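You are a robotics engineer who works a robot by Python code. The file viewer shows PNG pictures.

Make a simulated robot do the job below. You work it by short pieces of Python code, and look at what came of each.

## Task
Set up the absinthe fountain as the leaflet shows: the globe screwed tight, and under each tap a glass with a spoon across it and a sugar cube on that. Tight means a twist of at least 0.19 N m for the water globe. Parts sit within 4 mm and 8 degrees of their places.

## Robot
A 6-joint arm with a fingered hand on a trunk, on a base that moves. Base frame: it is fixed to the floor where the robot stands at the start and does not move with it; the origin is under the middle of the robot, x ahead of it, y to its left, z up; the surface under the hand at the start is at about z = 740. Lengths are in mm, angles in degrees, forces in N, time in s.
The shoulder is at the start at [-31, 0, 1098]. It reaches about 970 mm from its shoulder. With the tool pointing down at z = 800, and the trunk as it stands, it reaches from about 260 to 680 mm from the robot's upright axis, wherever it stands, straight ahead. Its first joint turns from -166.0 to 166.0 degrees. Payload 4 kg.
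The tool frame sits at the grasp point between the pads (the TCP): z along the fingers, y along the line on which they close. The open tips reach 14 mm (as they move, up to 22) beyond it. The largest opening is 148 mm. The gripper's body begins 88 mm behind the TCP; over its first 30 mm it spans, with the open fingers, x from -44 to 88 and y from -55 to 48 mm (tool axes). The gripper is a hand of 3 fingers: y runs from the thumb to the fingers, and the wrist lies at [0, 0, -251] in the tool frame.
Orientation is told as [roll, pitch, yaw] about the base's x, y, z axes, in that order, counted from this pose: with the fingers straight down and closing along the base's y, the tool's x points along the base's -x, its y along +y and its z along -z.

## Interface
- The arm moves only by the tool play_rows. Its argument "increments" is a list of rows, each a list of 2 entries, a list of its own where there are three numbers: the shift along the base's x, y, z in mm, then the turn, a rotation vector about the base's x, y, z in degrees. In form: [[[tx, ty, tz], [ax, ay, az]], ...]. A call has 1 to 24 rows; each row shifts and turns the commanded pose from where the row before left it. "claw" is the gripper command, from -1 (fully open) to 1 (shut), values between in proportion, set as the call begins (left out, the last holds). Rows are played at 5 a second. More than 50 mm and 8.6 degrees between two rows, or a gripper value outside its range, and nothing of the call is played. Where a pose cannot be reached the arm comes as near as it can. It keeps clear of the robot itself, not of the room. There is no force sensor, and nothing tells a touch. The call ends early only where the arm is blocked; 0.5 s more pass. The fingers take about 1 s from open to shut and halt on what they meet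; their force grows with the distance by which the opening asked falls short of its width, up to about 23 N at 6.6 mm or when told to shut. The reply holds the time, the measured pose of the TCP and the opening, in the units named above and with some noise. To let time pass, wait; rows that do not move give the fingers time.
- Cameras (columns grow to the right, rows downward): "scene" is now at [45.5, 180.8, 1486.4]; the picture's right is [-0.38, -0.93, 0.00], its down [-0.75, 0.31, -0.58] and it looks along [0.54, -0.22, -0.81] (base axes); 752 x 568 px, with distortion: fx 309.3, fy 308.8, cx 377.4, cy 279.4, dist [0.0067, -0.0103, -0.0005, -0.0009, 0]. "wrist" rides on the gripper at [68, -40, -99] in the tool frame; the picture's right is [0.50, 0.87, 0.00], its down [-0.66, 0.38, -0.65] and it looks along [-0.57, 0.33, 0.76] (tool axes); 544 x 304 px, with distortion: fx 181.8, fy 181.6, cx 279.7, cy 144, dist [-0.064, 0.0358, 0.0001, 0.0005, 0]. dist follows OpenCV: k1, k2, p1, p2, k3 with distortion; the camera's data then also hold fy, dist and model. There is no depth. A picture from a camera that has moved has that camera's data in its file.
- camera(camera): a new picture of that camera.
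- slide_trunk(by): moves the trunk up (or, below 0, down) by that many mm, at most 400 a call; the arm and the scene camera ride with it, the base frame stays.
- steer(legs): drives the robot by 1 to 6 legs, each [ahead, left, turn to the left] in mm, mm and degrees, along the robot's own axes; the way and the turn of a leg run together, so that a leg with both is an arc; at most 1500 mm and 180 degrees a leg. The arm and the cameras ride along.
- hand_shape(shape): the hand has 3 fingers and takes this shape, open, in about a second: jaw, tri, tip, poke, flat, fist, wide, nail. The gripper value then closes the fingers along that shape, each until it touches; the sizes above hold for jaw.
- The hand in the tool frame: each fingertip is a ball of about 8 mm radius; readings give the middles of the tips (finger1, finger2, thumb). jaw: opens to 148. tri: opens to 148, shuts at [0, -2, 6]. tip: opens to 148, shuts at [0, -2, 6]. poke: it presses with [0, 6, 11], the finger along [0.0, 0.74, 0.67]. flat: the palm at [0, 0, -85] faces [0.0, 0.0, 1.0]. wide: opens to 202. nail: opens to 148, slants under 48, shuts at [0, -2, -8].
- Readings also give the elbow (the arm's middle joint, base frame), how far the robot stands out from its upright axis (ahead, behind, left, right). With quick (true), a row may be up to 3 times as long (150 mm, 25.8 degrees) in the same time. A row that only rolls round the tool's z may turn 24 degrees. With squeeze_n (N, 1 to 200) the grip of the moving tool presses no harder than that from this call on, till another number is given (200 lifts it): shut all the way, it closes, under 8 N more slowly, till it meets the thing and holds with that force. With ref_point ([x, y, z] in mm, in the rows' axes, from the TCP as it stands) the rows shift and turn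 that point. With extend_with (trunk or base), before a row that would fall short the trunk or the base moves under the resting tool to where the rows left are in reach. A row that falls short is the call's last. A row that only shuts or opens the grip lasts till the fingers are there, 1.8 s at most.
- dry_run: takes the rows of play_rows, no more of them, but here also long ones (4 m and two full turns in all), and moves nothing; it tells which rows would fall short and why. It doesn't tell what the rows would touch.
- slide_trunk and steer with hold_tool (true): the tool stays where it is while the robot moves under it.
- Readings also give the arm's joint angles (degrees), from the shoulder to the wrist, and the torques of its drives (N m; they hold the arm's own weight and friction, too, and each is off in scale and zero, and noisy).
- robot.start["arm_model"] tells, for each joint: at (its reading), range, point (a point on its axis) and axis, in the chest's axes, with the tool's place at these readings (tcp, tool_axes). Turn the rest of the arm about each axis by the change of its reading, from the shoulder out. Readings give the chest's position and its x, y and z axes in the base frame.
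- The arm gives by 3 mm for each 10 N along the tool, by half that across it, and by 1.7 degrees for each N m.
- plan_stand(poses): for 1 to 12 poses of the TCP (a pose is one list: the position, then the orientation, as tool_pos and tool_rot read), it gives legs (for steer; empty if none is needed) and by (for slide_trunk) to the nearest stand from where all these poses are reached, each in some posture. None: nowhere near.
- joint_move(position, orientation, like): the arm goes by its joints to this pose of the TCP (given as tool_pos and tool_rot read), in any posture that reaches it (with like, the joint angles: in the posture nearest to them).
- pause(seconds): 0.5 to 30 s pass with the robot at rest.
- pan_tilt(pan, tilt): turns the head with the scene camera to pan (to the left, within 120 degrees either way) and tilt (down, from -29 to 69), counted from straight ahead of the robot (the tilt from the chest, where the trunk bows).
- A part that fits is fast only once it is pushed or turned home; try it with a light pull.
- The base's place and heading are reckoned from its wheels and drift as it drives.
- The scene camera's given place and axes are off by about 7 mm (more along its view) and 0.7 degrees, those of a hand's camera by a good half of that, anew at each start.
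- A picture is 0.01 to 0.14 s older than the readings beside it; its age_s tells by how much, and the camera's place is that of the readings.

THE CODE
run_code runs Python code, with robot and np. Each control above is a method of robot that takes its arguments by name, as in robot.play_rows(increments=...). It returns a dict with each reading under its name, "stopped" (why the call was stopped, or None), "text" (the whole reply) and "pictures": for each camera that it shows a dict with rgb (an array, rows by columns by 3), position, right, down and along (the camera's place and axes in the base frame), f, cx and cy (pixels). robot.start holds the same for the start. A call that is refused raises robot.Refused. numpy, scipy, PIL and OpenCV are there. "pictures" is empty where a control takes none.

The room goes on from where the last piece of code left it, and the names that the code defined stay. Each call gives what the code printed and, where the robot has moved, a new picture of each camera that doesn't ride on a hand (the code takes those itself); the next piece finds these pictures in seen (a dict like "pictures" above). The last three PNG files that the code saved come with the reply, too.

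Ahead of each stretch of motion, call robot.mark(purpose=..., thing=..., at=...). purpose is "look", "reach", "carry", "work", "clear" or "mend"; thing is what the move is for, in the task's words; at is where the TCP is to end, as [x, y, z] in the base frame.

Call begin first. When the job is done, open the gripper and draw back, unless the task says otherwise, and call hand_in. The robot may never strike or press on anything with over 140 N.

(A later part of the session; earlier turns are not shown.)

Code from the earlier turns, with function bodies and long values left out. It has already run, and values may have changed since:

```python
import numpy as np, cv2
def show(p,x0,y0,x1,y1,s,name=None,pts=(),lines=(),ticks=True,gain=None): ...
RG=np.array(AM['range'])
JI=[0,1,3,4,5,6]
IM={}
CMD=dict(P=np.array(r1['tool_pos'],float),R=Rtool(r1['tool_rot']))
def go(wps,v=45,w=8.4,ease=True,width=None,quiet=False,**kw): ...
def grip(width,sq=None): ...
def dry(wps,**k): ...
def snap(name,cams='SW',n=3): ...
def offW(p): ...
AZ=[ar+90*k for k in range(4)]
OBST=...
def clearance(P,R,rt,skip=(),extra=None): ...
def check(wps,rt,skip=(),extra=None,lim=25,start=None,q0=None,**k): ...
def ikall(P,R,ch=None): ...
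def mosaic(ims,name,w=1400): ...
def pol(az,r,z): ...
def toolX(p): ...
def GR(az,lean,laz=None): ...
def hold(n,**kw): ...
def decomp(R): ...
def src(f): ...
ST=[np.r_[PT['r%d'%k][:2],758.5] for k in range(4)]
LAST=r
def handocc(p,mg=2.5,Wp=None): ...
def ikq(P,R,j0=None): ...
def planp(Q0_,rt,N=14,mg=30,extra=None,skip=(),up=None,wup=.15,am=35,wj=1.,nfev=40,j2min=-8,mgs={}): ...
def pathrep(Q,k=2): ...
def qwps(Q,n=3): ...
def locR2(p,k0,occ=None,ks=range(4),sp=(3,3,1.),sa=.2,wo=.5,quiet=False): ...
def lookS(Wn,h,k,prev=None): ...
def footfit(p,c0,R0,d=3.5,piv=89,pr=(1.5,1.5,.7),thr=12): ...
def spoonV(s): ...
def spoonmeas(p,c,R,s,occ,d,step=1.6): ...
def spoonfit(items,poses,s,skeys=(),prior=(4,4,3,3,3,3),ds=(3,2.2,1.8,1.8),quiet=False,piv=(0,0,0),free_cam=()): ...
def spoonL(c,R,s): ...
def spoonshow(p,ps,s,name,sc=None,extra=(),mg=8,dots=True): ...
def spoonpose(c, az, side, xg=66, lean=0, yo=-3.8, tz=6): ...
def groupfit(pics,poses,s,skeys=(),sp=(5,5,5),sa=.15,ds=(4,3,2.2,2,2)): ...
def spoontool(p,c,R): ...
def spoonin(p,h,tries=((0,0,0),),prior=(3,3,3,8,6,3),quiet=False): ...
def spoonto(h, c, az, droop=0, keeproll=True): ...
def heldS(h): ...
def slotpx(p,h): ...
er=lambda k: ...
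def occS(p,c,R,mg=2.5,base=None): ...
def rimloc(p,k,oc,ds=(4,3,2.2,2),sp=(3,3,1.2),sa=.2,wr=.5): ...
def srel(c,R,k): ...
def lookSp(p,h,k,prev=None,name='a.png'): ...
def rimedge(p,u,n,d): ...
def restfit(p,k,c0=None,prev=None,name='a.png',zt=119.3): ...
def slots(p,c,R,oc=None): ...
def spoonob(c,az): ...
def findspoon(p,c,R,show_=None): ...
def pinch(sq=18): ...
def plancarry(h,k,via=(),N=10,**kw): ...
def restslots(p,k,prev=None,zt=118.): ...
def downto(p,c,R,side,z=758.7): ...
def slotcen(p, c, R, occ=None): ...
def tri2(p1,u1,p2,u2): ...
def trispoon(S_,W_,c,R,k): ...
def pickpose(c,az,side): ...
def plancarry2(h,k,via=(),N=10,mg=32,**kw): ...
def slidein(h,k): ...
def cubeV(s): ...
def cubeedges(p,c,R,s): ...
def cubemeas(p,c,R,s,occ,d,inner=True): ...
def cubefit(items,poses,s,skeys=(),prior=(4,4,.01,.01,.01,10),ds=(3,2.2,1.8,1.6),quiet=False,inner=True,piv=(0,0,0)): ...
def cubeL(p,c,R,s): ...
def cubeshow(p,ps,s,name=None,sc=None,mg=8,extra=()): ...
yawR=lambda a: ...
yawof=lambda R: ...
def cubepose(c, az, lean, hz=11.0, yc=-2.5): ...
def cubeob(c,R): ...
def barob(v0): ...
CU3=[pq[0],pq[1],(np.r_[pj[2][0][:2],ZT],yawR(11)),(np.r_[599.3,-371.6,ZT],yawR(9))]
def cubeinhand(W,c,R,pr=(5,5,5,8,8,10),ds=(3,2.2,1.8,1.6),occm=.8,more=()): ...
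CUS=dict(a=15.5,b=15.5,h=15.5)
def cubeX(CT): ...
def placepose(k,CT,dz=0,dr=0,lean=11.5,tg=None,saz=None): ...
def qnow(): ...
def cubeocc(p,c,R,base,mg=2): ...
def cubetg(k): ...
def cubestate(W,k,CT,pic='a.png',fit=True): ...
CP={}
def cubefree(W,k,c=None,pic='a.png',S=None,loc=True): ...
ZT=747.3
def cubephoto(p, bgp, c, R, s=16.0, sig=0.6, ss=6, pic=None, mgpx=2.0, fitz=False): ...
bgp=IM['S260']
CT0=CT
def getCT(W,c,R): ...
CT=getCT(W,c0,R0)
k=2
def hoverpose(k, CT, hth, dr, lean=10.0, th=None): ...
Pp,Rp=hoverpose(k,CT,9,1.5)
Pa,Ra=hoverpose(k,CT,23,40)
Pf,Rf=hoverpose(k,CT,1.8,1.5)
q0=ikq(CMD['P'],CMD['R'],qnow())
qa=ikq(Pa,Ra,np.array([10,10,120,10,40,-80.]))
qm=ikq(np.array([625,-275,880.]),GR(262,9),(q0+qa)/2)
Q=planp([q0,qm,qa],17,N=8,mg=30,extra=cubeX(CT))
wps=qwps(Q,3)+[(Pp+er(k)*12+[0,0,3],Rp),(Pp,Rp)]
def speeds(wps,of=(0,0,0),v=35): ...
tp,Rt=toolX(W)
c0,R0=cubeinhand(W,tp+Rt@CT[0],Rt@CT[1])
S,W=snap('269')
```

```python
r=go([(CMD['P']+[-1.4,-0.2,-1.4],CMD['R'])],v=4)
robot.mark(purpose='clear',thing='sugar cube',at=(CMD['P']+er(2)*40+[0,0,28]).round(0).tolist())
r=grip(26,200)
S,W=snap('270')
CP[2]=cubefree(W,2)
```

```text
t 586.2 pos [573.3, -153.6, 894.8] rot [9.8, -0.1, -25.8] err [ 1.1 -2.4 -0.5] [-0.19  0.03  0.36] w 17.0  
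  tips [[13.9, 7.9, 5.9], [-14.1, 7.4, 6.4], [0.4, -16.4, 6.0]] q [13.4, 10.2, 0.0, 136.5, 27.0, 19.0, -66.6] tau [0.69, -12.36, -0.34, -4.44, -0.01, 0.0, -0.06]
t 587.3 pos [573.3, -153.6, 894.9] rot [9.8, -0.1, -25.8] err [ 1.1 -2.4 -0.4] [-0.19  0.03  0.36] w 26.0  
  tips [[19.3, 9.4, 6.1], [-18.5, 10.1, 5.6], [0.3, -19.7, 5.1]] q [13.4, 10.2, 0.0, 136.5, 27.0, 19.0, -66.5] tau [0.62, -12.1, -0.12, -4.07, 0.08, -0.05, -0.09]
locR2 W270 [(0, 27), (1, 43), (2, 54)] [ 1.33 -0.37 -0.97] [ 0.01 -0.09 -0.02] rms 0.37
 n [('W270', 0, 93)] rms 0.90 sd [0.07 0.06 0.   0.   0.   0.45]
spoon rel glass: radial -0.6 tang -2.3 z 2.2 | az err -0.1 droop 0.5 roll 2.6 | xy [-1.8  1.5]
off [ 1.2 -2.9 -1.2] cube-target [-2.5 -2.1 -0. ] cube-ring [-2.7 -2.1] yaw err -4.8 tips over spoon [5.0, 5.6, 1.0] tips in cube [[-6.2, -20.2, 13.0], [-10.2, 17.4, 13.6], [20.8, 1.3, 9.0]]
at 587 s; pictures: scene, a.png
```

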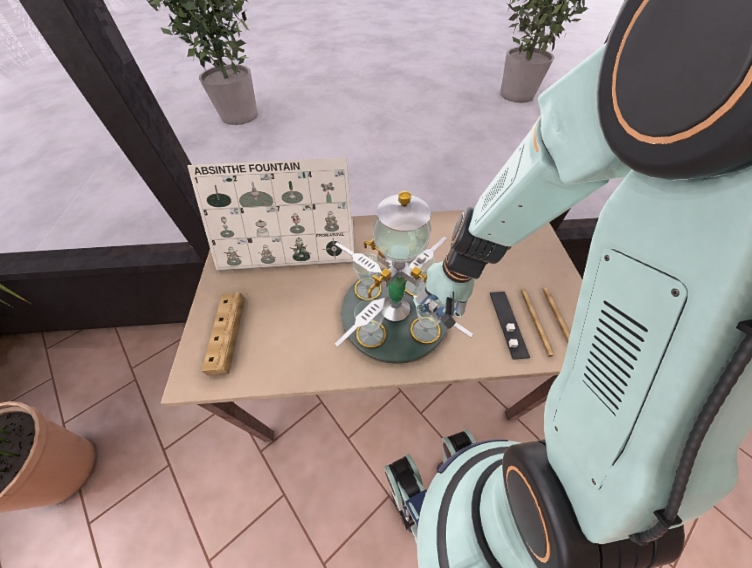

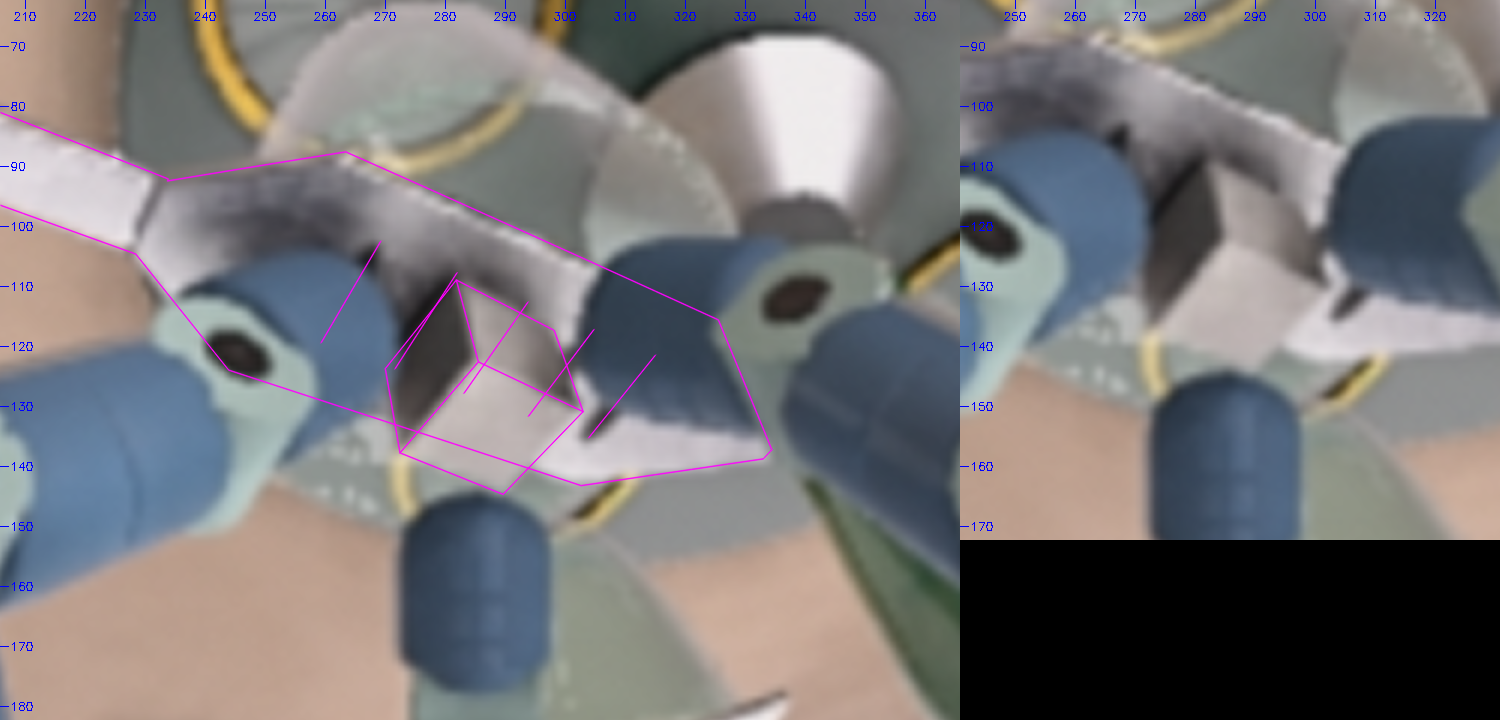

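```python
tt=np.cross([0,0,1.],er(2))
tp,Rt=toolX(W)
for dd in (4,8.5):
    P=tp-er(2)*dd+tt*2.5+[0,0,1.2];print({n:(round(float(d),1),str(l)) for n,(d,l) in clearance(P,Rt,21,(),None).items() if d<25})
robot.mark(purpose='mend',thing='sugar cube',at=(CMD['P']-er(2)*8+tt*2.5+[0,0,1.2]).round(0).tolist())
r=go([(CMD['P']-er(2)*2+tt*2.5+[0,0,1.4],CMD['R']),(CMD['P']-er(2)*5+tt*2.5+[0,0,1.4],CMD['R'])],v=3)
S,W=snap('271')
CP[2]=cubefree(W,2,CP[2][0])
```

```text
{'T2': (5.7, 'palm'), 'G2': (5.1, 'f3tip'), 'S2': (1.7, 'f3tip')}
{'globe': (21.1, 'palm'), 'T2': (4.7, 'palm'), 'G2': (5.1, 'f3tip'), 'S2': (1.7, 'f3tip')}
t 588.4 pos [579.8, -149.0, 895.0] rot [9.8, -0.1, -25.8] err [ 3.1 -1.2 -1.7] [-0.19  0.03  0.36] w 26.6  
  tips [[19.3, 9.4, 6.1], [-18.5, 10.1, 5.6], [0.8, -20.8, 4.8]] q [13.0, 10.8, 0.0, 135.4, 26.1, 19.4, -65.2] tau [0.75, -12.25, -0.4, -4.14, 0.05, 0.02, -0.06]
locR2 W271 [(0, 30), (1, 40), (2, 51), (3, 9)] [ 0.05 -1.07 -1.49] [ 0.04 -0.05 -0.06] rms 0.37
 n [('W271', 0, 98)] rms 1.06 sd [0.07 0.06 0.   0.   0.   0.43]
spoon rel glass: radial 0.7 tang -2.0 z 1.6 | az err 0.3 droop -0.6 roll 3.1 | xy [-2.1  0.3]
off [ 1.3 -2.5 -2.8] cube-target [-3.  -2.2 -0. ] cube-ring [-3.2 -2.1] yaw err -3.1 tips over spoon [4.8, 5.5, 0.9] tips in cube [[-12.7, -17.5, 12.8], [-15.5, 20.2, 13.5], [16.2, 2.8, 8.9]]
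at 588 s; pictures: scene, a.png
```

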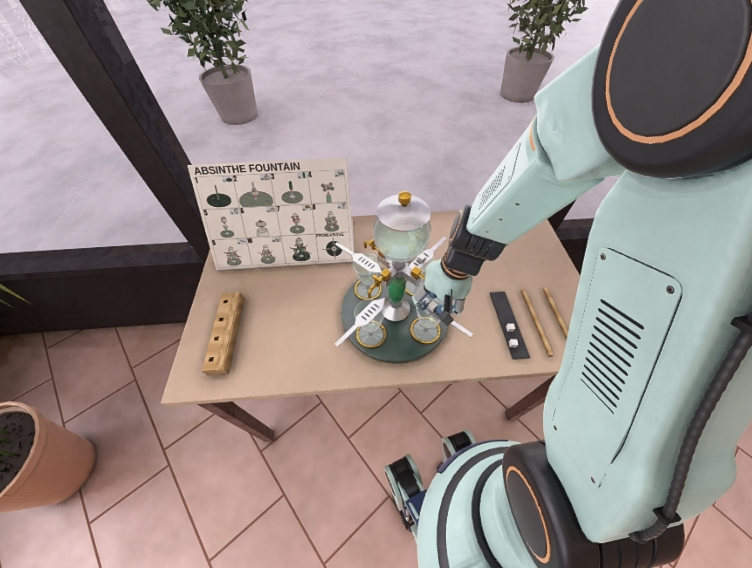

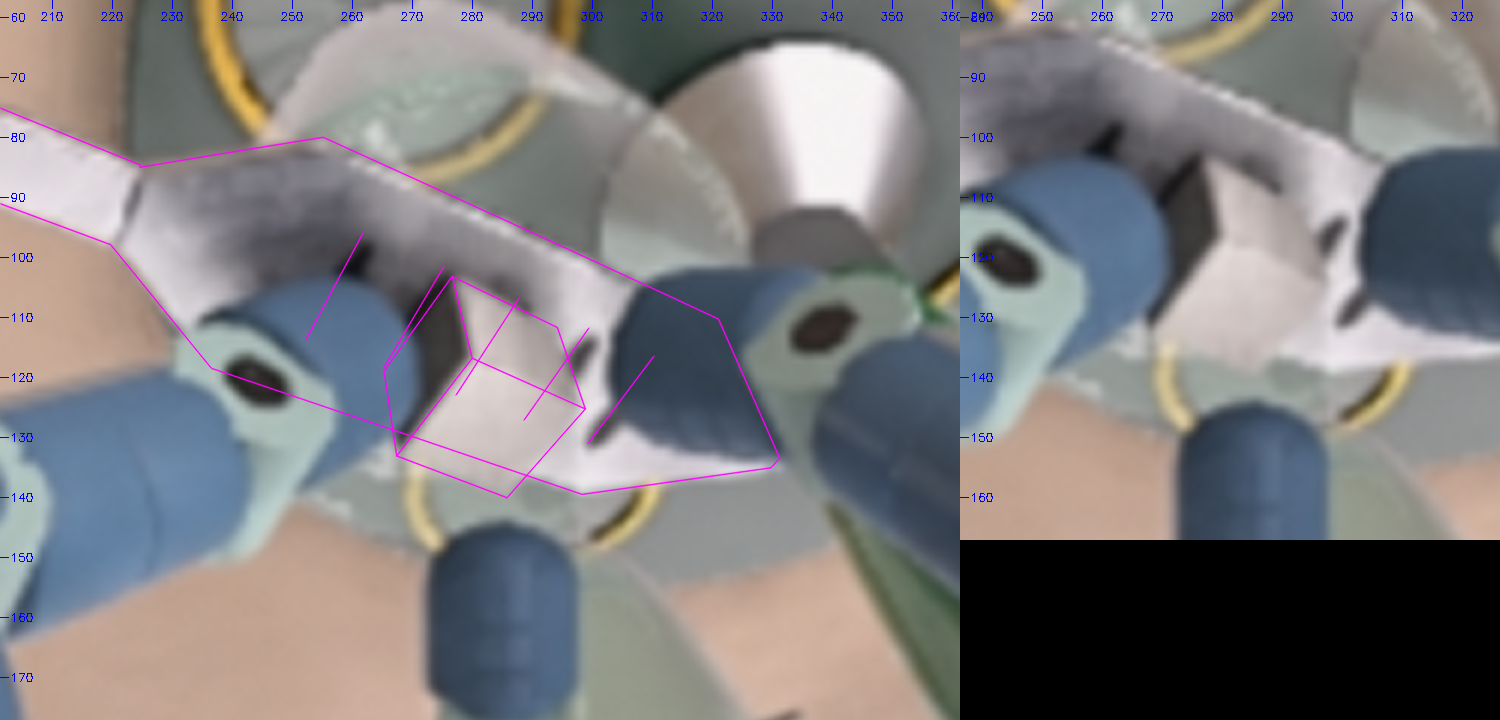

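```python
r=go([(CMD['P']-er(2)*3.4+tt*.2+[0,0,.9],CMD['R'])],v=1.8,ease=False)
S,W=snap('272')
CP[2]=cubefree(W,2,CP[2][0]-er(2)*2.5)
```

```text
t 589.1 pos [579.4, -145.2, 895.1] rot [9.7, -0.1, -25.8] err [ 1.  -0.4 -2.5] [-0.28  0.08  0.36] w 26.6  
  tips [[19.3, 9.4, 6.1], [-18.5, 10.1, 5.6], [0.8, -20.8, 4.8]] q [12.4, 10.8, 0.0, 135.0, 25.2, 19.6, -63.8] tau [0.67, -11.42, -0.33, -4.25, 0.06, -0.01, -0.04]
locR2 W272 [(0, 30), (1, 44), (2, 50), (3, 12)] [ 0.03 -1.49 -1.41] [-0.04 -0.06 -0.05] rms 0.37
 n [('W272', 0, 90)] rms 0.99 sd [0.07 0.07 0.   0.   0.   0.45]
spoon rel glass: radial -0.2 tang -1.8 z 1.8 | az err -0.2 droop 0.2 roll 2.8 | xy [-1.5  1. ]
off [ 0.6 -1.  -2.4] cube-target [-1.7  1.5 -0. ] cube-ring [-1.9  1.6] yaw err -2.8 tips over spoon [6.1, 6.8, 2.3] tips in cube [[-13.2, -18.0, 14.1], [-15.9, 19.7, 14.8], [15.7, 2.1, 10.3]]
at 589 s; pictures: scene, a.png
```

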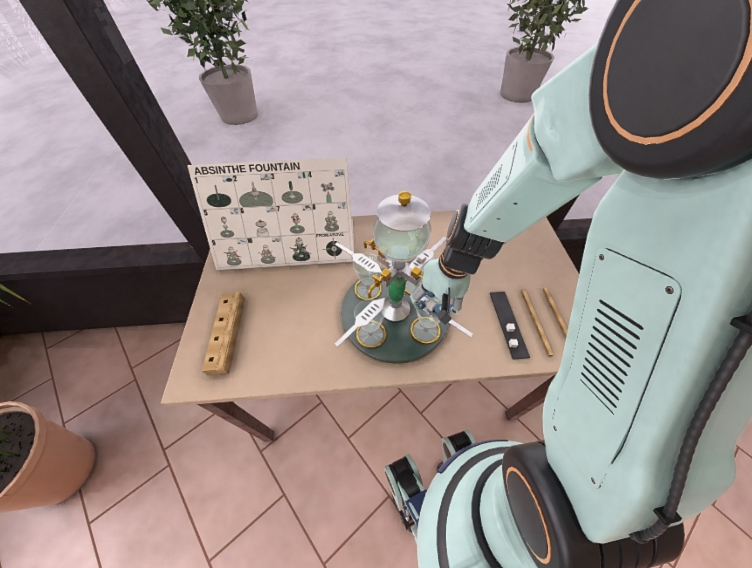

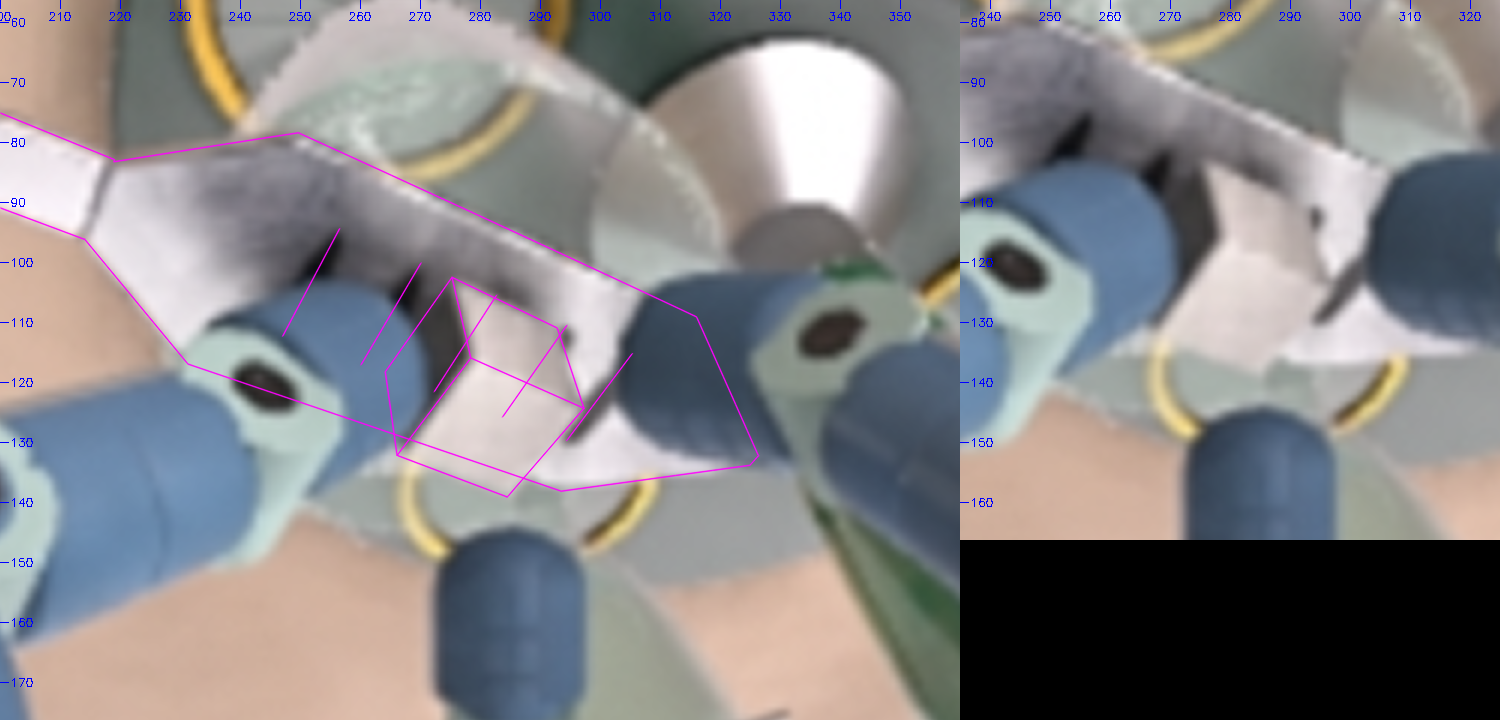

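```python
OBST['P2']=cubeob(*CP[2]);k=2
Pg,Rg=cubepose(CU3[2][0],102.5,9,hz=11.4,yc=-1.2);Ph=Pg+[0,0,30]
Rn=CMD['R'];C_=CMD['P']
P0_=C_+er(k)*3.5-tt*.8+[0,0,3];P1=C_+er(k)*6-tt*1+[0,0,17];P2=C_+[0,0,23]+er(k)*26;P3=C_+[0,0,28]+er(k)*48
q3=ikq(P3,Rn,qnow());print(q3.round(0))
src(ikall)
qh=ikq(Ph,Rg,np.array([40,30,110,0,45,60.]));print(qh.round(0),{n:(round(float(d),1),str(l)) for n,(d,l) in clearance(Pg,Rg,23,(),None).items() if d<60})
qm=ikq(np.array([600,-285,900.]),GR(180,3,100),np.array([33,12,133,5,35,10.]));print(qm.round(0))
Q=planp([q3,qm,qh],23,N=12,mg=32);pathrep(Q,1)
wps=[(P0_,Rn,5),(P1,Rn,9),(P2,Rn,18),(P3,Rn,25)]+qwps(Q,3)
off=toolX(W)[0]-C_
check([(P+off,R) for P,R,_ in wps[:4]],21,lim=20,start=(CMD['P']+off,CMD['R']))
check([w[:2] for w in wps[3:]],23,lim=34,start=(P2,CMD['R']));dry(wps,v=40)
```

```text
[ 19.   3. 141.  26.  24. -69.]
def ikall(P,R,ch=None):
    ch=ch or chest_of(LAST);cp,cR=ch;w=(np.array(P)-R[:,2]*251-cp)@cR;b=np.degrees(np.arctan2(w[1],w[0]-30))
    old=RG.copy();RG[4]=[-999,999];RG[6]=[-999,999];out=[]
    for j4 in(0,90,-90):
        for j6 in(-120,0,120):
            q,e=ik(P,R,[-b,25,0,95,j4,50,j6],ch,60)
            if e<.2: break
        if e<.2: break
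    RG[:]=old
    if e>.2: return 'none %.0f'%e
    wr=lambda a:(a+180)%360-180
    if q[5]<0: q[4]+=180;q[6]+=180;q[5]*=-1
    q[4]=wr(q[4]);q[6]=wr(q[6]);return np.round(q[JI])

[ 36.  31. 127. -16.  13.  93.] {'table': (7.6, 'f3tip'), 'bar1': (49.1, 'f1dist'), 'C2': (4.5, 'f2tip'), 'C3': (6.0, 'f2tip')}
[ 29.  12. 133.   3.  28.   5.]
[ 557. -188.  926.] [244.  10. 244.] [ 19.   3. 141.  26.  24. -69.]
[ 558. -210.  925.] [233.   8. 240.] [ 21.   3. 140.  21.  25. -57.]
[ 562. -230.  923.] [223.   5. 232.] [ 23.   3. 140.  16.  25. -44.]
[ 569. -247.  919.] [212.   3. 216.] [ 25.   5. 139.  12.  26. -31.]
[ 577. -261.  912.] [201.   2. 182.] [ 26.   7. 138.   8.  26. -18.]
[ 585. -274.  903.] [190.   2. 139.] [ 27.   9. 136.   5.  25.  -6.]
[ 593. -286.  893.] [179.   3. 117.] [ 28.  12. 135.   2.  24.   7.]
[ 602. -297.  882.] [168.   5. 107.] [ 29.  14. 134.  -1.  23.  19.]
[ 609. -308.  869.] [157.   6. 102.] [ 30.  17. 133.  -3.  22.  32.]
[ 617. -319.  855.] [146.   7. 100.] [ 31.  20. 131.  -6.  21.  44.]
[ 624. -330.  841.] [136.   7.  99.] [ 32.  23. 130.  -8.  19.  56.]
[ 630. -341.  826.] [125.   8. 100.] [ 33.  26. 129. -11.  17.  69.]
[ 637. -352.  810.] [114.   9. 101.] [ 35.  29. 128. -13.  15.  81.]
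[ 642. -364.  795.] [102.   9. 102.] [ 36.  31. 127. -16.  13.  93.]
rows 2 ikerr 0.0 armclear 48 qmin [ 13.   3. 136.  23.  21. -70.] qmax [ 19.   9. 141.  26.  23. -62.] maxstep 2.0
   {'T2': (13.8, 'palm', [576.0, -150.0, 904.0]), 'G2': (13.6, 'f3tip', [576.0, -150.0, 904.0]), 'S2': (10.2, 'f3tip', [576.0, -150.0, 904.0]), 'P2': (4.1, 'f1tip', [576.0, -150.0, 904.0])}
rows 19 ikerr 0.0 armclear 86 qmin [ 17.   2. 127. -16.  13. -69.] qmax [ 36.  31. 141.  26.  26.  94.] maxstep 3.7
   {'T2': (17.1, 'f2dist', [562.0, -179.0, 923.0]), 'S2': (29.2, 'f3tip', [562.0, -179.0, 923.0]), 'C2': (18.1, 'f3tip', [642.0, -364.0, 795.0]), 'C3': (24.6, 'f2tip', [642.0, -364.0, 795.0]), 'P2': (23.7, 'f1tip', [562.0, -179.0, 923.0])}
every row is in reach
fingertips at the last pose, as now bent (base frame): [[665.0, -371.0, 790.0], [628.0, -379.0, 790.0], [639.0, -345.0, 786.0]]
at 589 s; pictures: scene
```

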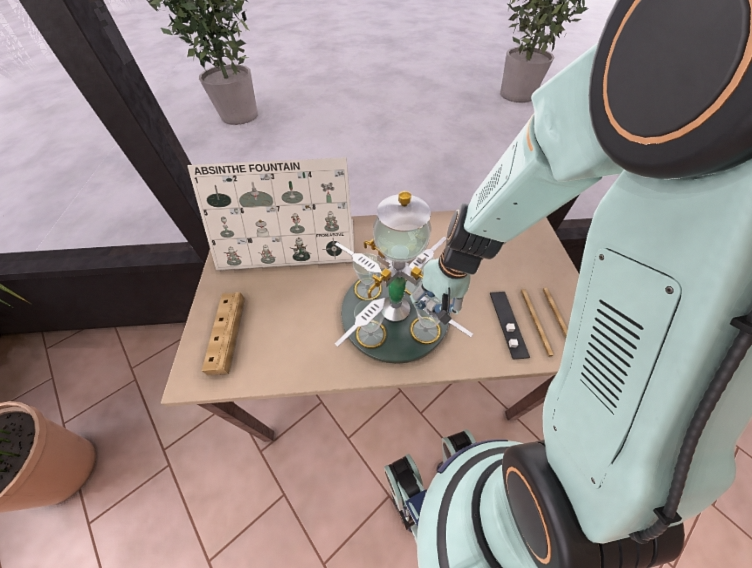

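```python
robot.mark(purpose='clear',thing='sugar cube',at=P3.round(0).tolist())
r=go(wps[:4],v=25,ease=False)
robot.mark(purpose='reach',thing='sugar cube',at=Pg.round(0).tolist())
r=go(wps[4:],v=40,width=30)
S,W=snap('273');occ=handocc(W,1.5)
pn,_=cubefit([(W,0,occ),(W,1,occ)],CU3[2:4],CUS,(),prior=(5,5,.003,.003,.003,8),ds=(3.5,3,2,1.8,1.6))
print([(c.round(1),round(yawof(R),1)) for c,R in pn],offW(W))
pz,_=cubefit([(W,0,occ),(W,1,occ)],pn,dict(a=15.85,b=15.85,h=15.85),(),prior=(5,5,5,.003,.003,8),ds=(1.8,1.6))
print([(c.round(1),round(yawof(R),1)) for c,R in pz])
locR2(S,2,None,sp=(2,2,1),sa=.15,wo=1)
mosaic([show(W,200,40,370,190,5,None,lines=[l for c,R in pn for l in cubeL(W,c,R,CUS)]),show(S,400,275,460,335,10,None,lines=cubeL(S,*CP[2],CUS))],'a.png',w=1500)
```

```text
t 590.6 pos [558.6, -187.9, 924.3] rot [10.1, -0.1, -26.0] err [ 1.4 -0.1 -1.3] [ 0.08 -0.1   0.16] w 27.0  
  tips [[19.3, 9.4, 6.1], [-18.5, 10.1, 5.6], [0.8, -20.8, 4.8]] q [18.7, 3.1, 0.0, 140.3, 26.2, 23.3, -70.2] tau [0.36, -9.59, -0.64, -4.6, -0.03, 0.07, -0.13]
t 594.7 pos [643.3, -364.5, 793.7] rot [8.8, -0.2, -167.6] err [ 0.8 -0.6 -1.1] [ 0.1   0.24 -0.08] w 30.8  
  tips [[19.7, 11.7, 6.6], [-20.6, 11.3, 5.6], [-0.5, -22.7, 5.9]] q [36.1, 32.0, 0.0, 126.1, -14.8, 13.5, 92.1] tau [1.5, -16.26, -0.68, -2.53, -0.15, 0.05, 0.0]
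 n [('W273', 0, 88), ('W273', 1, 60)] rms 0.80 sd [0.06 0.08 0.   0.   0.   0.53]
[(array([ 644. , -362.9,  747.3]), np.float64(11.5)), (array([ 599. , -370. ,  747.3]), np.float64(11.8))] [ 2.9   1.63 -2.35]
 n [('W273', 0, 89), ('W273', 1, 60)] rms 0.64 sd [0.22 0.31 0.55 0.   0.   0.52]
[(array([ 644. , -362.7,  747.5]), np.float64(11.4)), (array([ 601. , -368.1,  749.6]), np.float64(12.4))]
locR2 S273 [(0, 46), (1, 59), (2, 66), (3, 38)] [ 0.51 -0.58 -0.11] [-0.09  0.07  0.03] rms 0.23
at 595 s; pictures: scene, a.png
```

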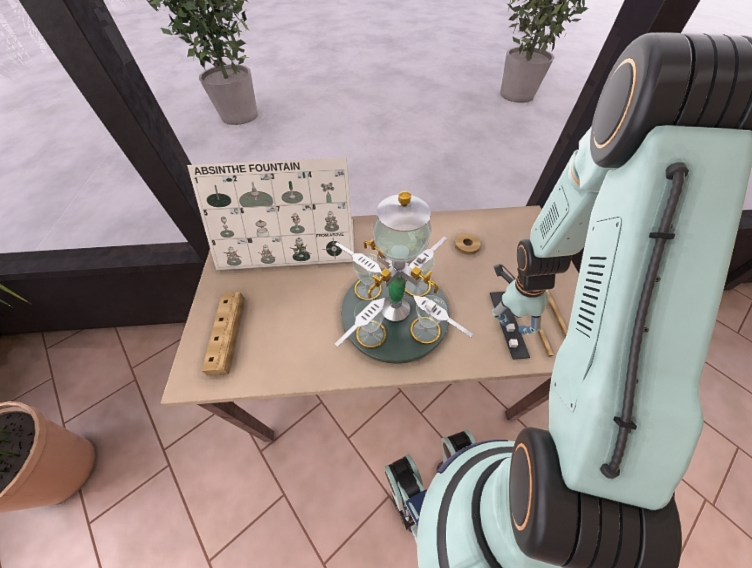

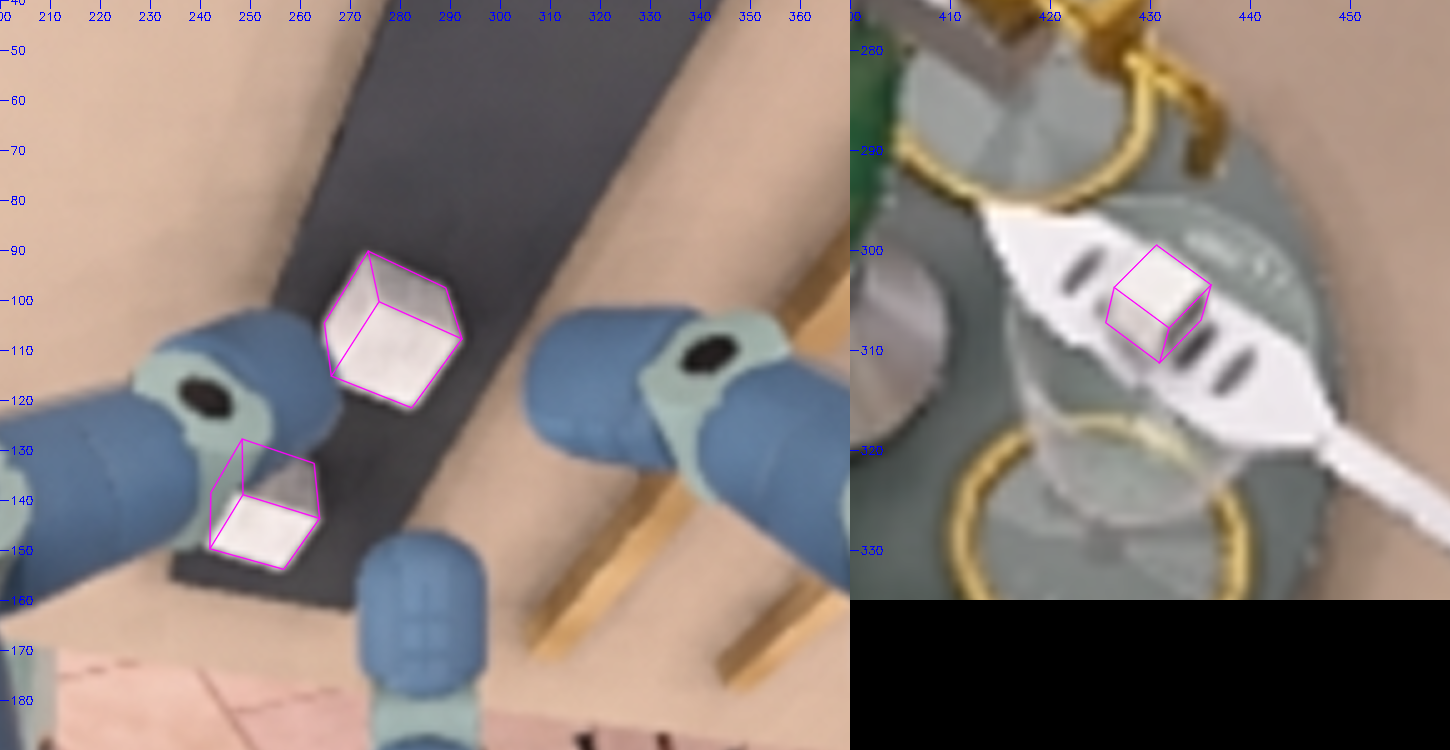

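```python
c,R=cubephoto(S,bgp,cubetg(2)+[-1,1,0],yawR(AZ[2]));print('cube2 by scene',(c-ST[2]).round(1),round(((yawof(R)-AZ[2]+45)%90)-45,1))
CU3[2]=(np.array([644.,-362.8,ZT]),yawR(11.8));CU3[3]=(np.array([599.2,-370.5,ZT]),yawR(11.))
for k in (2,3): OBST['C%d'%k]=cubeob(*CU3[k])
Pg,Rg=cubepose(CU3[2][0],101.8,9,hz=11.4,yc=-1.2);Pc=Pg-np.array([2.7,1.4,0]);Pc[2]=765.7;print(Pg,Pc,CMD['P'])
r=go([(Pc+[0,0,14],Rg),(Pc,Rg)],v=12)
S,W=snap('274')
c0,R0=cubeinhand(W,*CU3[2],pr=(5,5,5,.003,.003,8))
mosaic([show(W,230,80,340,180,7,None,lines=cubeL(W,c0,R0,CUS))],'a.png',w=1500)
```

```text
cube2 by scene [ -1.6   2.1 119.8] -1.8
[ 644.05 -363.04  764.81] [ 641.35 -364.44  765.7 ] [ 642.5 -363.9  794.8]
t 595.7 pos [643.0, -365.5, 764.9] rot [8.8, -0.2, -168.1] err [ 1.6 -1.1 -0.8] [0.2  0.24 0.12] w 30.8  
  tips [[19.7, 11.7, 6.6], [-20.6, 11.3, 5.6], [-0.5, -22.7, 5.9]] q [35.9, 36.4, 0.0, 125.0, -19.5, 10.5, 97.6] tau [1.44, -17.35, -0.27, -2.37, -0.13, -0.02, 0.02]
 n [('W274', 0, 112)] rms 0.48 sd [0.18 0.24 0.34 0.   0.   0.42]
 cube [ 643.  -362.1  748.8] yaw 14.5 up [0. 0.] in tool [-0.5 -2.9  7.4] tips in cube [[19.5, -15.2, 10.9], [-20.7, -12.8, 12.0], [0.9, 19.8, 6.4]]
at 596 s; pictures: scene, a.png
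```

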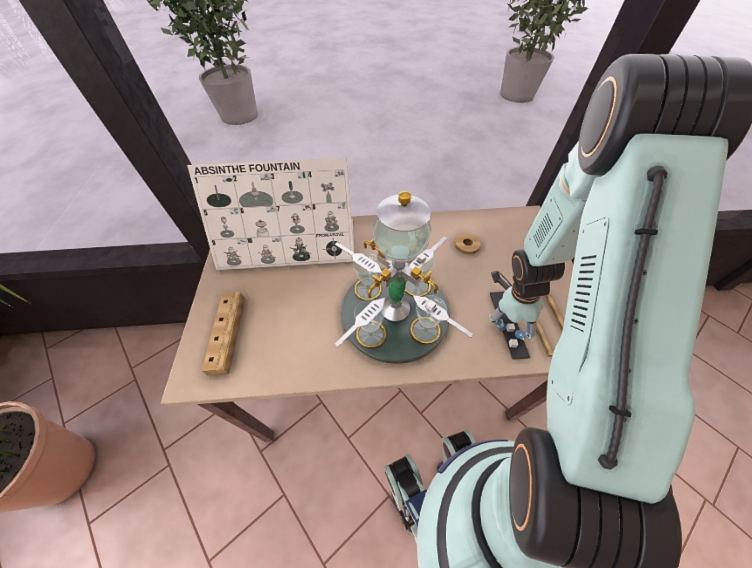

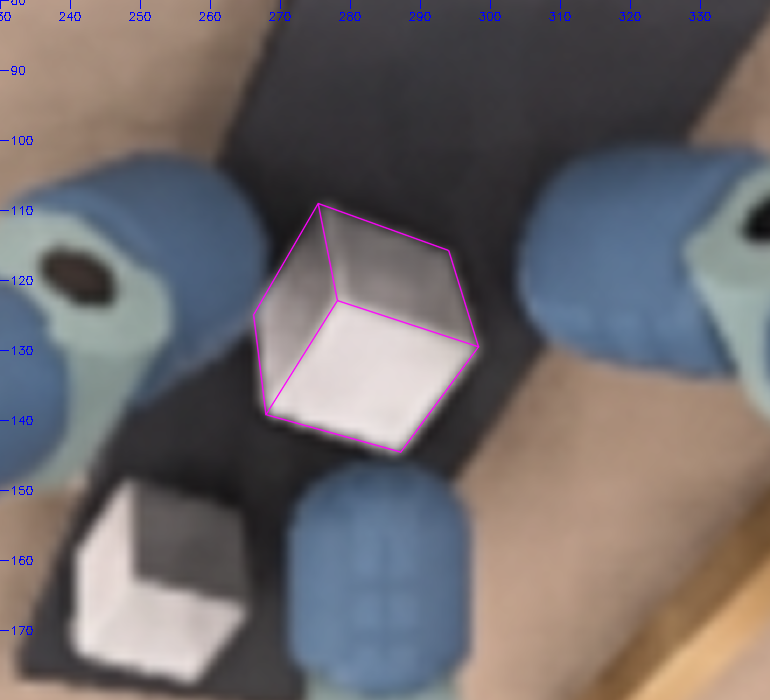

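```python
r=grip(0,3)
r=hold(1)
OBST.pop('C2',None)
robot.mark(purpose='carry',thing='sugar cube',at=(cubetg(0)+[0,0,17]).round(0).tolist())
assert 15<r['width']<22
r=go([(CMD['P']+[0,0,25],CMD['R'])],v=12)
S,W=snap('275');tp,Rt=toolX(W);CT1=CT
c0,R0=cubeinhand(W,tp+Rt@CT0[0],Rt@CT0[1])
mosaic([show(W,240,85,330,175,8,None,lines=cubeL(W,c0,R0,CUS)),show(W,240,85,330,175,8,None)],'a.png',w=1500)
```

```text
t 596.8 pos [642.6, -365.5, 765.2] rot [8.8, -0.2, -168.1] err [ 1.2 -1.1 -0.5] [0.2  0.24 0.12] w 15.4  
  tips [[13.2, 7.9, 5.8], [-13.9, 7.9, 5.9], [-0.2, -16.5, 6.0]] q [35.9, 36.3, 0.0, 125.1, -19.5, 10.5, 97.6] tau [2.2, -16.42, -0.46, -2.65, -0.14, 0.0, -0.02]
t 597.0 pos [642.7, -365.5, 765.1] rot [8.8, -0.2, -168.1] err [ 1.3 -1.1 -0.6] [0.2  0.24 0.12] w 15.5  
  tips [[13.1, 6.9, 5.9], [-13.9, 7.9, 5.9], [-0.2, -16.5, 6.0]] q [35.9, 36.3, 0.0, 125.1, -19.5, 10.4, 97.6] tau [2.03, -16.51, -0.37, -2.44, -0.03, 0.03, -0.02]
t 598.1 pos [642.4, -365.5, 789.6] rot [8.8, -0.2, -168.1] err [ 1.  -1.1 -1.1] [0.2  0.24 0.12] w 15.6  
  tips [[13.1, 6.9, 5.9], [-13.9, 7.9, 5.9], [-0.2, -16.5, 6.0]] q [36.1, 32.5, 0.0, 126.0, -15.2, 13.3, 93.0] tau [1.89, -15.61, -0.58, -3.28, -0.01, 0.17, -0.09]
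 n [('W275', 0, 34)] rms 0.62 sd [0.56 0.71 1.16 1.27 0.66 1.03]
 cube [ 643.2 -366.3  776.5] yaw -170.3 up [0.7 2.3] in tool [-0.3  1.   6.2] tips in cube [[-13.6, 5.3, 9.1], [13.3, 7.3, 8.8], [0.5, -17.4, 6.1]]
at 598 s; pictures: scene, a.png
```

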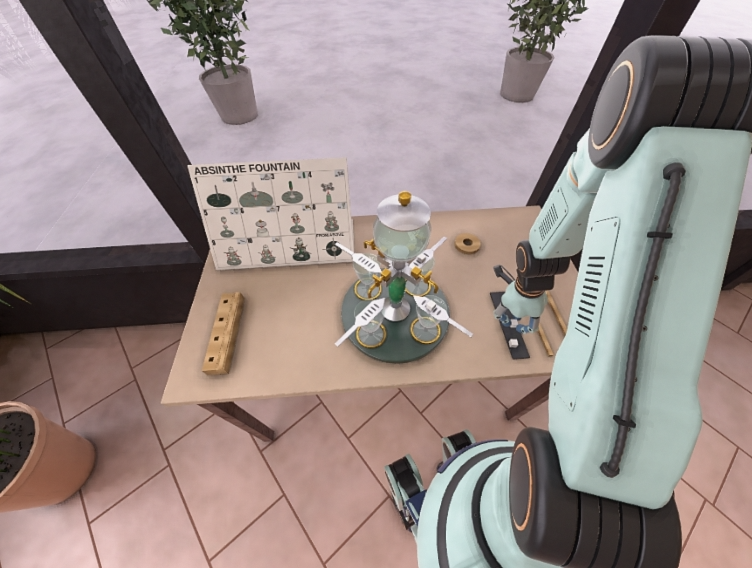

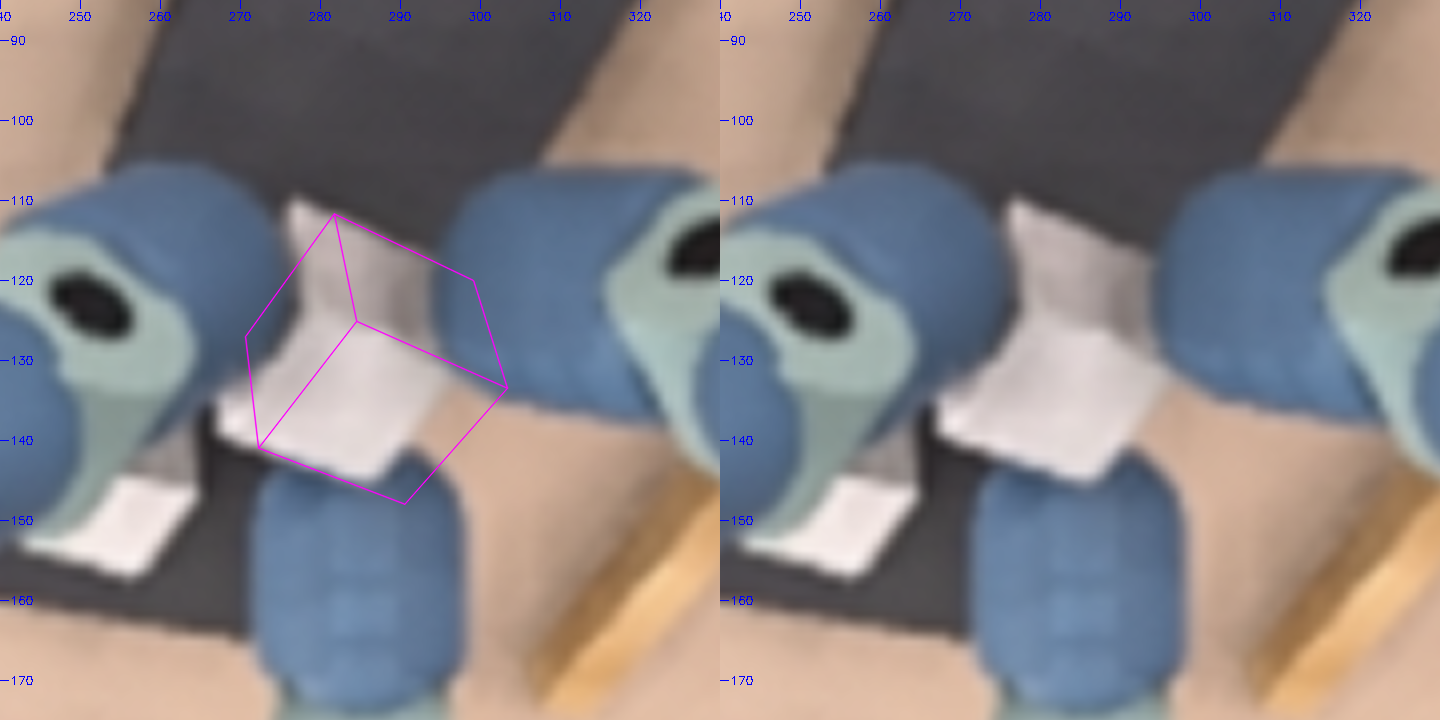

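```python
p=IM['W274'];ca,Ra_=cubeinhand(p,*CU3[2],pr=(5,5,5,.003,.003,8));tq,Rq_=toolX(p);CTa=(Rq_.T@(ca-tq),Rq_.T@Ra_)
c0,R0=cubeinhand(W,tp+Rt@CTa[0],Rt@CTa[1])
CT=getCT(W,c0,R0)
mosaic([show(W,240,85,330,175,8,None,lines=cubeL(W,c0,R0,CUS))],'a.png',w=1500)
k=0
Pp,Rp=hoverpose(k,CT,9,0.3);Pa,Ra=hoverpose(k,CT,23,40)
Pf,Rf=hoverpose(k,CT,1.8,.3);print(Pf,np.round(decomp(Rf),1),{n:(round(float(d),1),str(l)) for n,(d,l) in clearance(Pf,Rf,16,(),None).items() if d<40})
print(ikall(Pf,Rf),ikall(Pa,Ra));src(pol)
```

```text
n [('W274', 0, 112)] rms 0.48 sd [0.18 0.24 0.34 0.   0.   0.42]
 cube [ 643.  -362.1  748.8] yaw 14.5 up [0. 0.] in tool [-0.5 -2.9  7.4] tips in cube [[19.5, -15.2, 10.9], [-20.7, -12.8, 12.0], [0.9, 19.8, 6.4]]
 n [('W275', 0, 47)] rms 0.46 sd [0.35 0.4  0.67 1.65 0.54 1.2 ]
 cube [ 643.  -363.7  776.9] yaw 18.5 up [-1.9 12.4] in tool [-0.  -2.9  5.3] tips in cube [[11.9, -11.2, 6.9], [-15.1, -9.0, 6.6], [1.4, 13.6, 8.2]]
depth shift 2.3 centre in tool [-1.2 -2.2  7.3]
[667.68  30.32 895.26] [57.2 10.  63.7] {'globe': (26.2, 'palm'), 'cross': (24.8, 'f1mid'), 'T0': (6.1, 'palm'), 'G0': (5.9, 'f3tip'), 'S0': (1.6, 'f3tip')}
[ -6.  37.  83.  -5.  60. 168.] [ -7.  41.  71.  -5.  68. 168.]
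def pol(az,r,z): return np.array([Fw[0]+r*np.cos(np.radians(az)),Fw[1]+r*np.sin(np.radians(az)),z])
at 598 s; pictures: a.png
```

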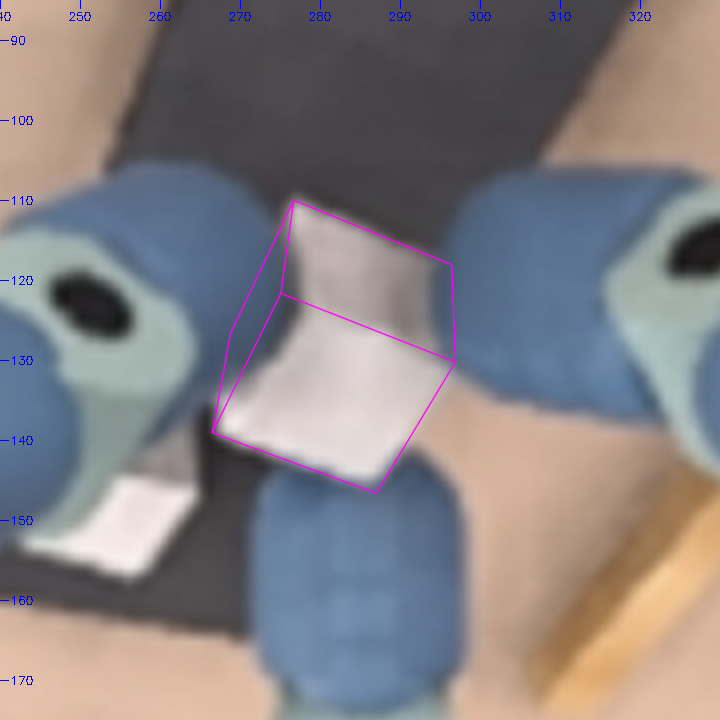

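```python
print(RG[JI])
for az,lean,laz in [(57.2,10,63.7),(57.2,10,40),(57.2,10,88),(63.7,10,63.7),(63.7,10,80),(63.7,10,45),(66,10,63.7)]:
    R=GR(az,lean,laz);P=cubetg(0)+[0,0,3]-R@CT[0];print(az,lean,laz,ikall(P,R),{n:(round(float(d),1),str(l)) for n,(d,l) in clearance(P,R,16,(),None).items() if d<15})
k=1
Pp,Rp=hoverpose(k,CT,9,0.3);Pa,Ra=hoverpose(k,CT,23,40);Pf,Rf=hoverpose(k,CT,1.8,.3)
print('st1',np.round(decomp(Rf),1),ikall(Pf,Rf),ikall(Pp,Rp),ikall(Pa,Ra),{n:(round(float(d),1),str(l)) for n,(d,l) in clearance(Pf,Rf,16,(),None).items() if d<40})
for az in (11,101,191,281):
    for lean in (4,6,9):
        P,R=cubepose(CU3[3][0],az,lean);print(az,lean,ikall(P,R),ikall(P+[0,0,30],R))
```

```text
[[-164.  164.]
 [ -84.  118.]
 [   2.  147.]
 [-164.  164.]
 [-115.  115.]
 [-172.  172.]]
57.2 10 63.7 [ -6.  37.  83.  -5.  60. 168.] {'T0': (5.7, 'palm'), 'G0': (5.5, 'f3tip'), 'S0': (1.2, 'f3tip')}
57.2 10 40 [ -4.  38.  82.  -1.  61. 163.] {'T0': (5.5, 'palm'), 'G0': (5.5, 'f3tip'), 'S0': (1.2, 'f3tip')}
57.2 10 88 [ -8.  36.  86. -10.  57. 172.] {'T0': (4.9, 'palm'), 'G0': (6.0, 'f3tip'), 'S0': (1.7, 'f3tip')}
63.7 10 63.7 [ -6.  37.  83.  -5.  60. 161.] {'T0': (5.8, 'palm'), 'G0': (5.5, 'f3tip'), 'S0': (1.2, 'f3tip')}
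63.7 10 80 [ -7.  37.  84.  -8.  58. 164.] {'T0': (5.1, 'palm'), 'G0': (5.7, 'f3tip'), 'S0': (1.4, 'f3tip')}
63.7 10 45 [ -5.  38.  82.  -2.  61. 158.] {'T0': (5.4, 'palm'), 'G0': (5.6, 'f3tip'), 'S0': (1.3, 'f3tip')}
66 10 63.7 [ -6.  37.  83.  -5.  60. 159.] {'T0': (5.8, 'palm'), 'G0': (5.5, 'f3tip'), 'S0': (1.2, 'f3tip')}
st1 [147.2  10.  153.7] [-18.  17. 123. -24.  32. 107.] [-18.  16. 123. -24.  33. 106.] [-24.  14. 124. -24.  35. 112.] {'globe': (26.3, 'palm'), 'cross': (24.4, 'f1mid'), 'T1': (7.3, 'palm'), 'G1': (5.9, 'f3tip'), 'S1': (2.0, 'f3tip')}
11 4 [ 42.  36. 129.  21.  14. 143.] [ 42.  31. 130.  16.  17. 147.]
11 6 [ 41.  36. 127.  15.  16. 149.] [ 42.  31. 128.  12.  20. 151.]
11 9 [ 41.  37. 125.   9.  20. 155.] [ 41.  32. 126.   8.  24. 156.]
101 4 [ 40.  35. 132.  20.   5.  55.] [ 41.  30. 133.  12.   9.  63.]
101 6 [ 39.  35. 133.  -4.   4.  80.] [ 39.  29. 134.  -2.   8.  78.]
101 9 [ 37.  34. 133. -47.   5. 126.] [ 37.  29. 134. -25.   8. 103.]
191 4 [  43.   35.  134.   83.    7. -100.] [ 44.  29. 135.  55.   9. -73.]
191 6 [  44.   35.  136.  106.    8. -124.] [ 44.  29. 137.  76.   8. -94.]
191 9 [  44.   35.  138.  128.   12. -147.] [  45.   29.  139.  106.   10. -125.]
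281 4 [  45.   36.  131.   49.   13. -158.] [  45.   31.  132.   38.   16. -148.]
281 6 [  46.   36.  130.   50.   16. -161.] [  47.   31.  131.   41.   18. -151.]
281 9 [  48.   37.  129.   52.   19. -164.] [  48.   32.  130.   44.   22. -156.]
at 598 s; pictures: none, as the robot has not moved
```

```python
k=1;LN=8.5
Pp,Rp=hoverpose(k,CT,9,0.3,LN);Pa,Ra=hoverpose(k,CT,23,40,LN);Pf,Rf=hoverpose(k,CT,1.8,.3,LN)
print({n:(round(float(d),1),str(l)) for n,(d,l) in clearance(Pf,Rf,16,(),None).items() if d<40})
q0=ikq(CMD['P'],CMD['R'],qnow());qa=ikq(Pa,Ra,np.array([-24,14,124,-24,35,112.]))
v1=ikq(np.array([585,-275,905.]),GR(112,3),np.array([28,10,135,-3,25,80.]))
v2=ikq(np.array([495,-160,950.]),GR(125,0),np.array([14,-5,142,0,30,85.]))
v3=ikq(np.array([465,-60,945.]),GR(138,3),np.array([-12,-3,140,-8,30,95.]))
print(v1.round(),v2.round(),v3.round())
Q=planp([q0,v1,v2,v3,qa],16,N=14,mg=32,extra=cubeX(CT));pathrep(Q,1)
wps=qwps(Q,3)+[(Pp+er(k)*12+[0,0,3],Rp),(Pp,Rp)]
check(wps,16,extra=cubeX(CT),lim=34,v=35);dry(wps,v=35)
```

```text
{'globe': (23.2, 'palm'), 'cross': (23.6, 'f1mid'), 'T1': (6.1, 'palm'), 'G1': (5.9, 'f3tip'), 'S1': (2.0, 'f3tip')}
[ 27.   9. 136.   2.  27.  75.] [  3.  -3. 141.   1.  34.  87.] [-18.   3. 133. -10.  36. 103.]
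[ 641. -364.  791.] [102.   9. 102.] [ 36.  32. 127. -17.  13.  95.]
[ 627. -344.  822.] [106.   9.  98.] [ 33.  26. 130. -15.  17.  91.]
[ 612. -324.  853.] [111.   9.  97.] [ 30.  20. 132. -13.  21.  87.]
[ 595. -304.  880.] [116.   9.  96.] [ 27.  14. 134. -11.  24.  84.]
[ 577. -283.  904.] [120.   8.  95.] [ 24.   9. 136. -10.  28.  81.]
[ 556. -261.  922.] [125.   8.  94.] [ 19.   5. 138.  -9.  31.  80.]
[ 533. -237.  931.] [129.   7.  90.] [ 14.   2. 140.  -8.  33.  80.]
[ 512. -210.  935.] [133.   6.  85.] [  9.  -0. 141.  -7.  34.  81.]
[ 494. -179.  937.] [136.   5.  80.] [  2.  -1. 141.  -6.  35.  83.]
[ 479. -146.  939.] [139.   4.  76.] [ -4.  -0. 140.  -6.  35.  86.]
[ 466. -111.  940.] [142.   4.  77.] [-10.   1. 138.  -6.  36.  89.]
[457. -78. 940.] [144.   3.  86.] [-16.   3. 135.  -7.  36.  93.]
[452. -47. 939.] [146.   2. 115.] [-20.   5. 133.  -9.  36.  97.]
[455. -20. 935.] [147.   3. 145.] [-23.   8. 129. -12.  35. 101.]
[470.  -3. 927.] [148.   5. 154.] [-24.  11. 126. -16.  35. 105.]
[495.   3. 916.] [147.   8. 154.] [-23.  14. 123. -21.  35. 109.]
rows 17 ikerr 0.0 armclear 43 qmin [-24.  -1. 123. -21.  14.  79.] qmax [ 35.  30. 141.  -6.  36. 108.] maxstep 2.3
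   {'globe': (21.4, 'palm', [531.0, -15.0, 902.0]), 'cross': (23.0, 'f1mid', [531.0, -15.0, 902.0]), 'T2': (31.5, 'cam', [549.0, -253.0, 926.0]), 'T1': (13.2, 'palm', [531.0, -15.0, 902.0]), 'G1': (9.7, 'held', [531.0, -15.0, 902.0]), 'S2': (31.7, 'f3tip', [564.0, -269.0, 917.0]), 'S1': (5.8, 'held', [531.0, -15.0, 902.0]), 'C3': (29.4, 'f2tip', [638.0, -358.0, 800.0])}
every row is in reach
fingertips at the last pose, as now bent (base frame): [[546.0, -9.0, 897.0], [532.0, -32.0, 897.0], [519.0, -7.0, 893.0]]
at 598 s; pictures: scene
```

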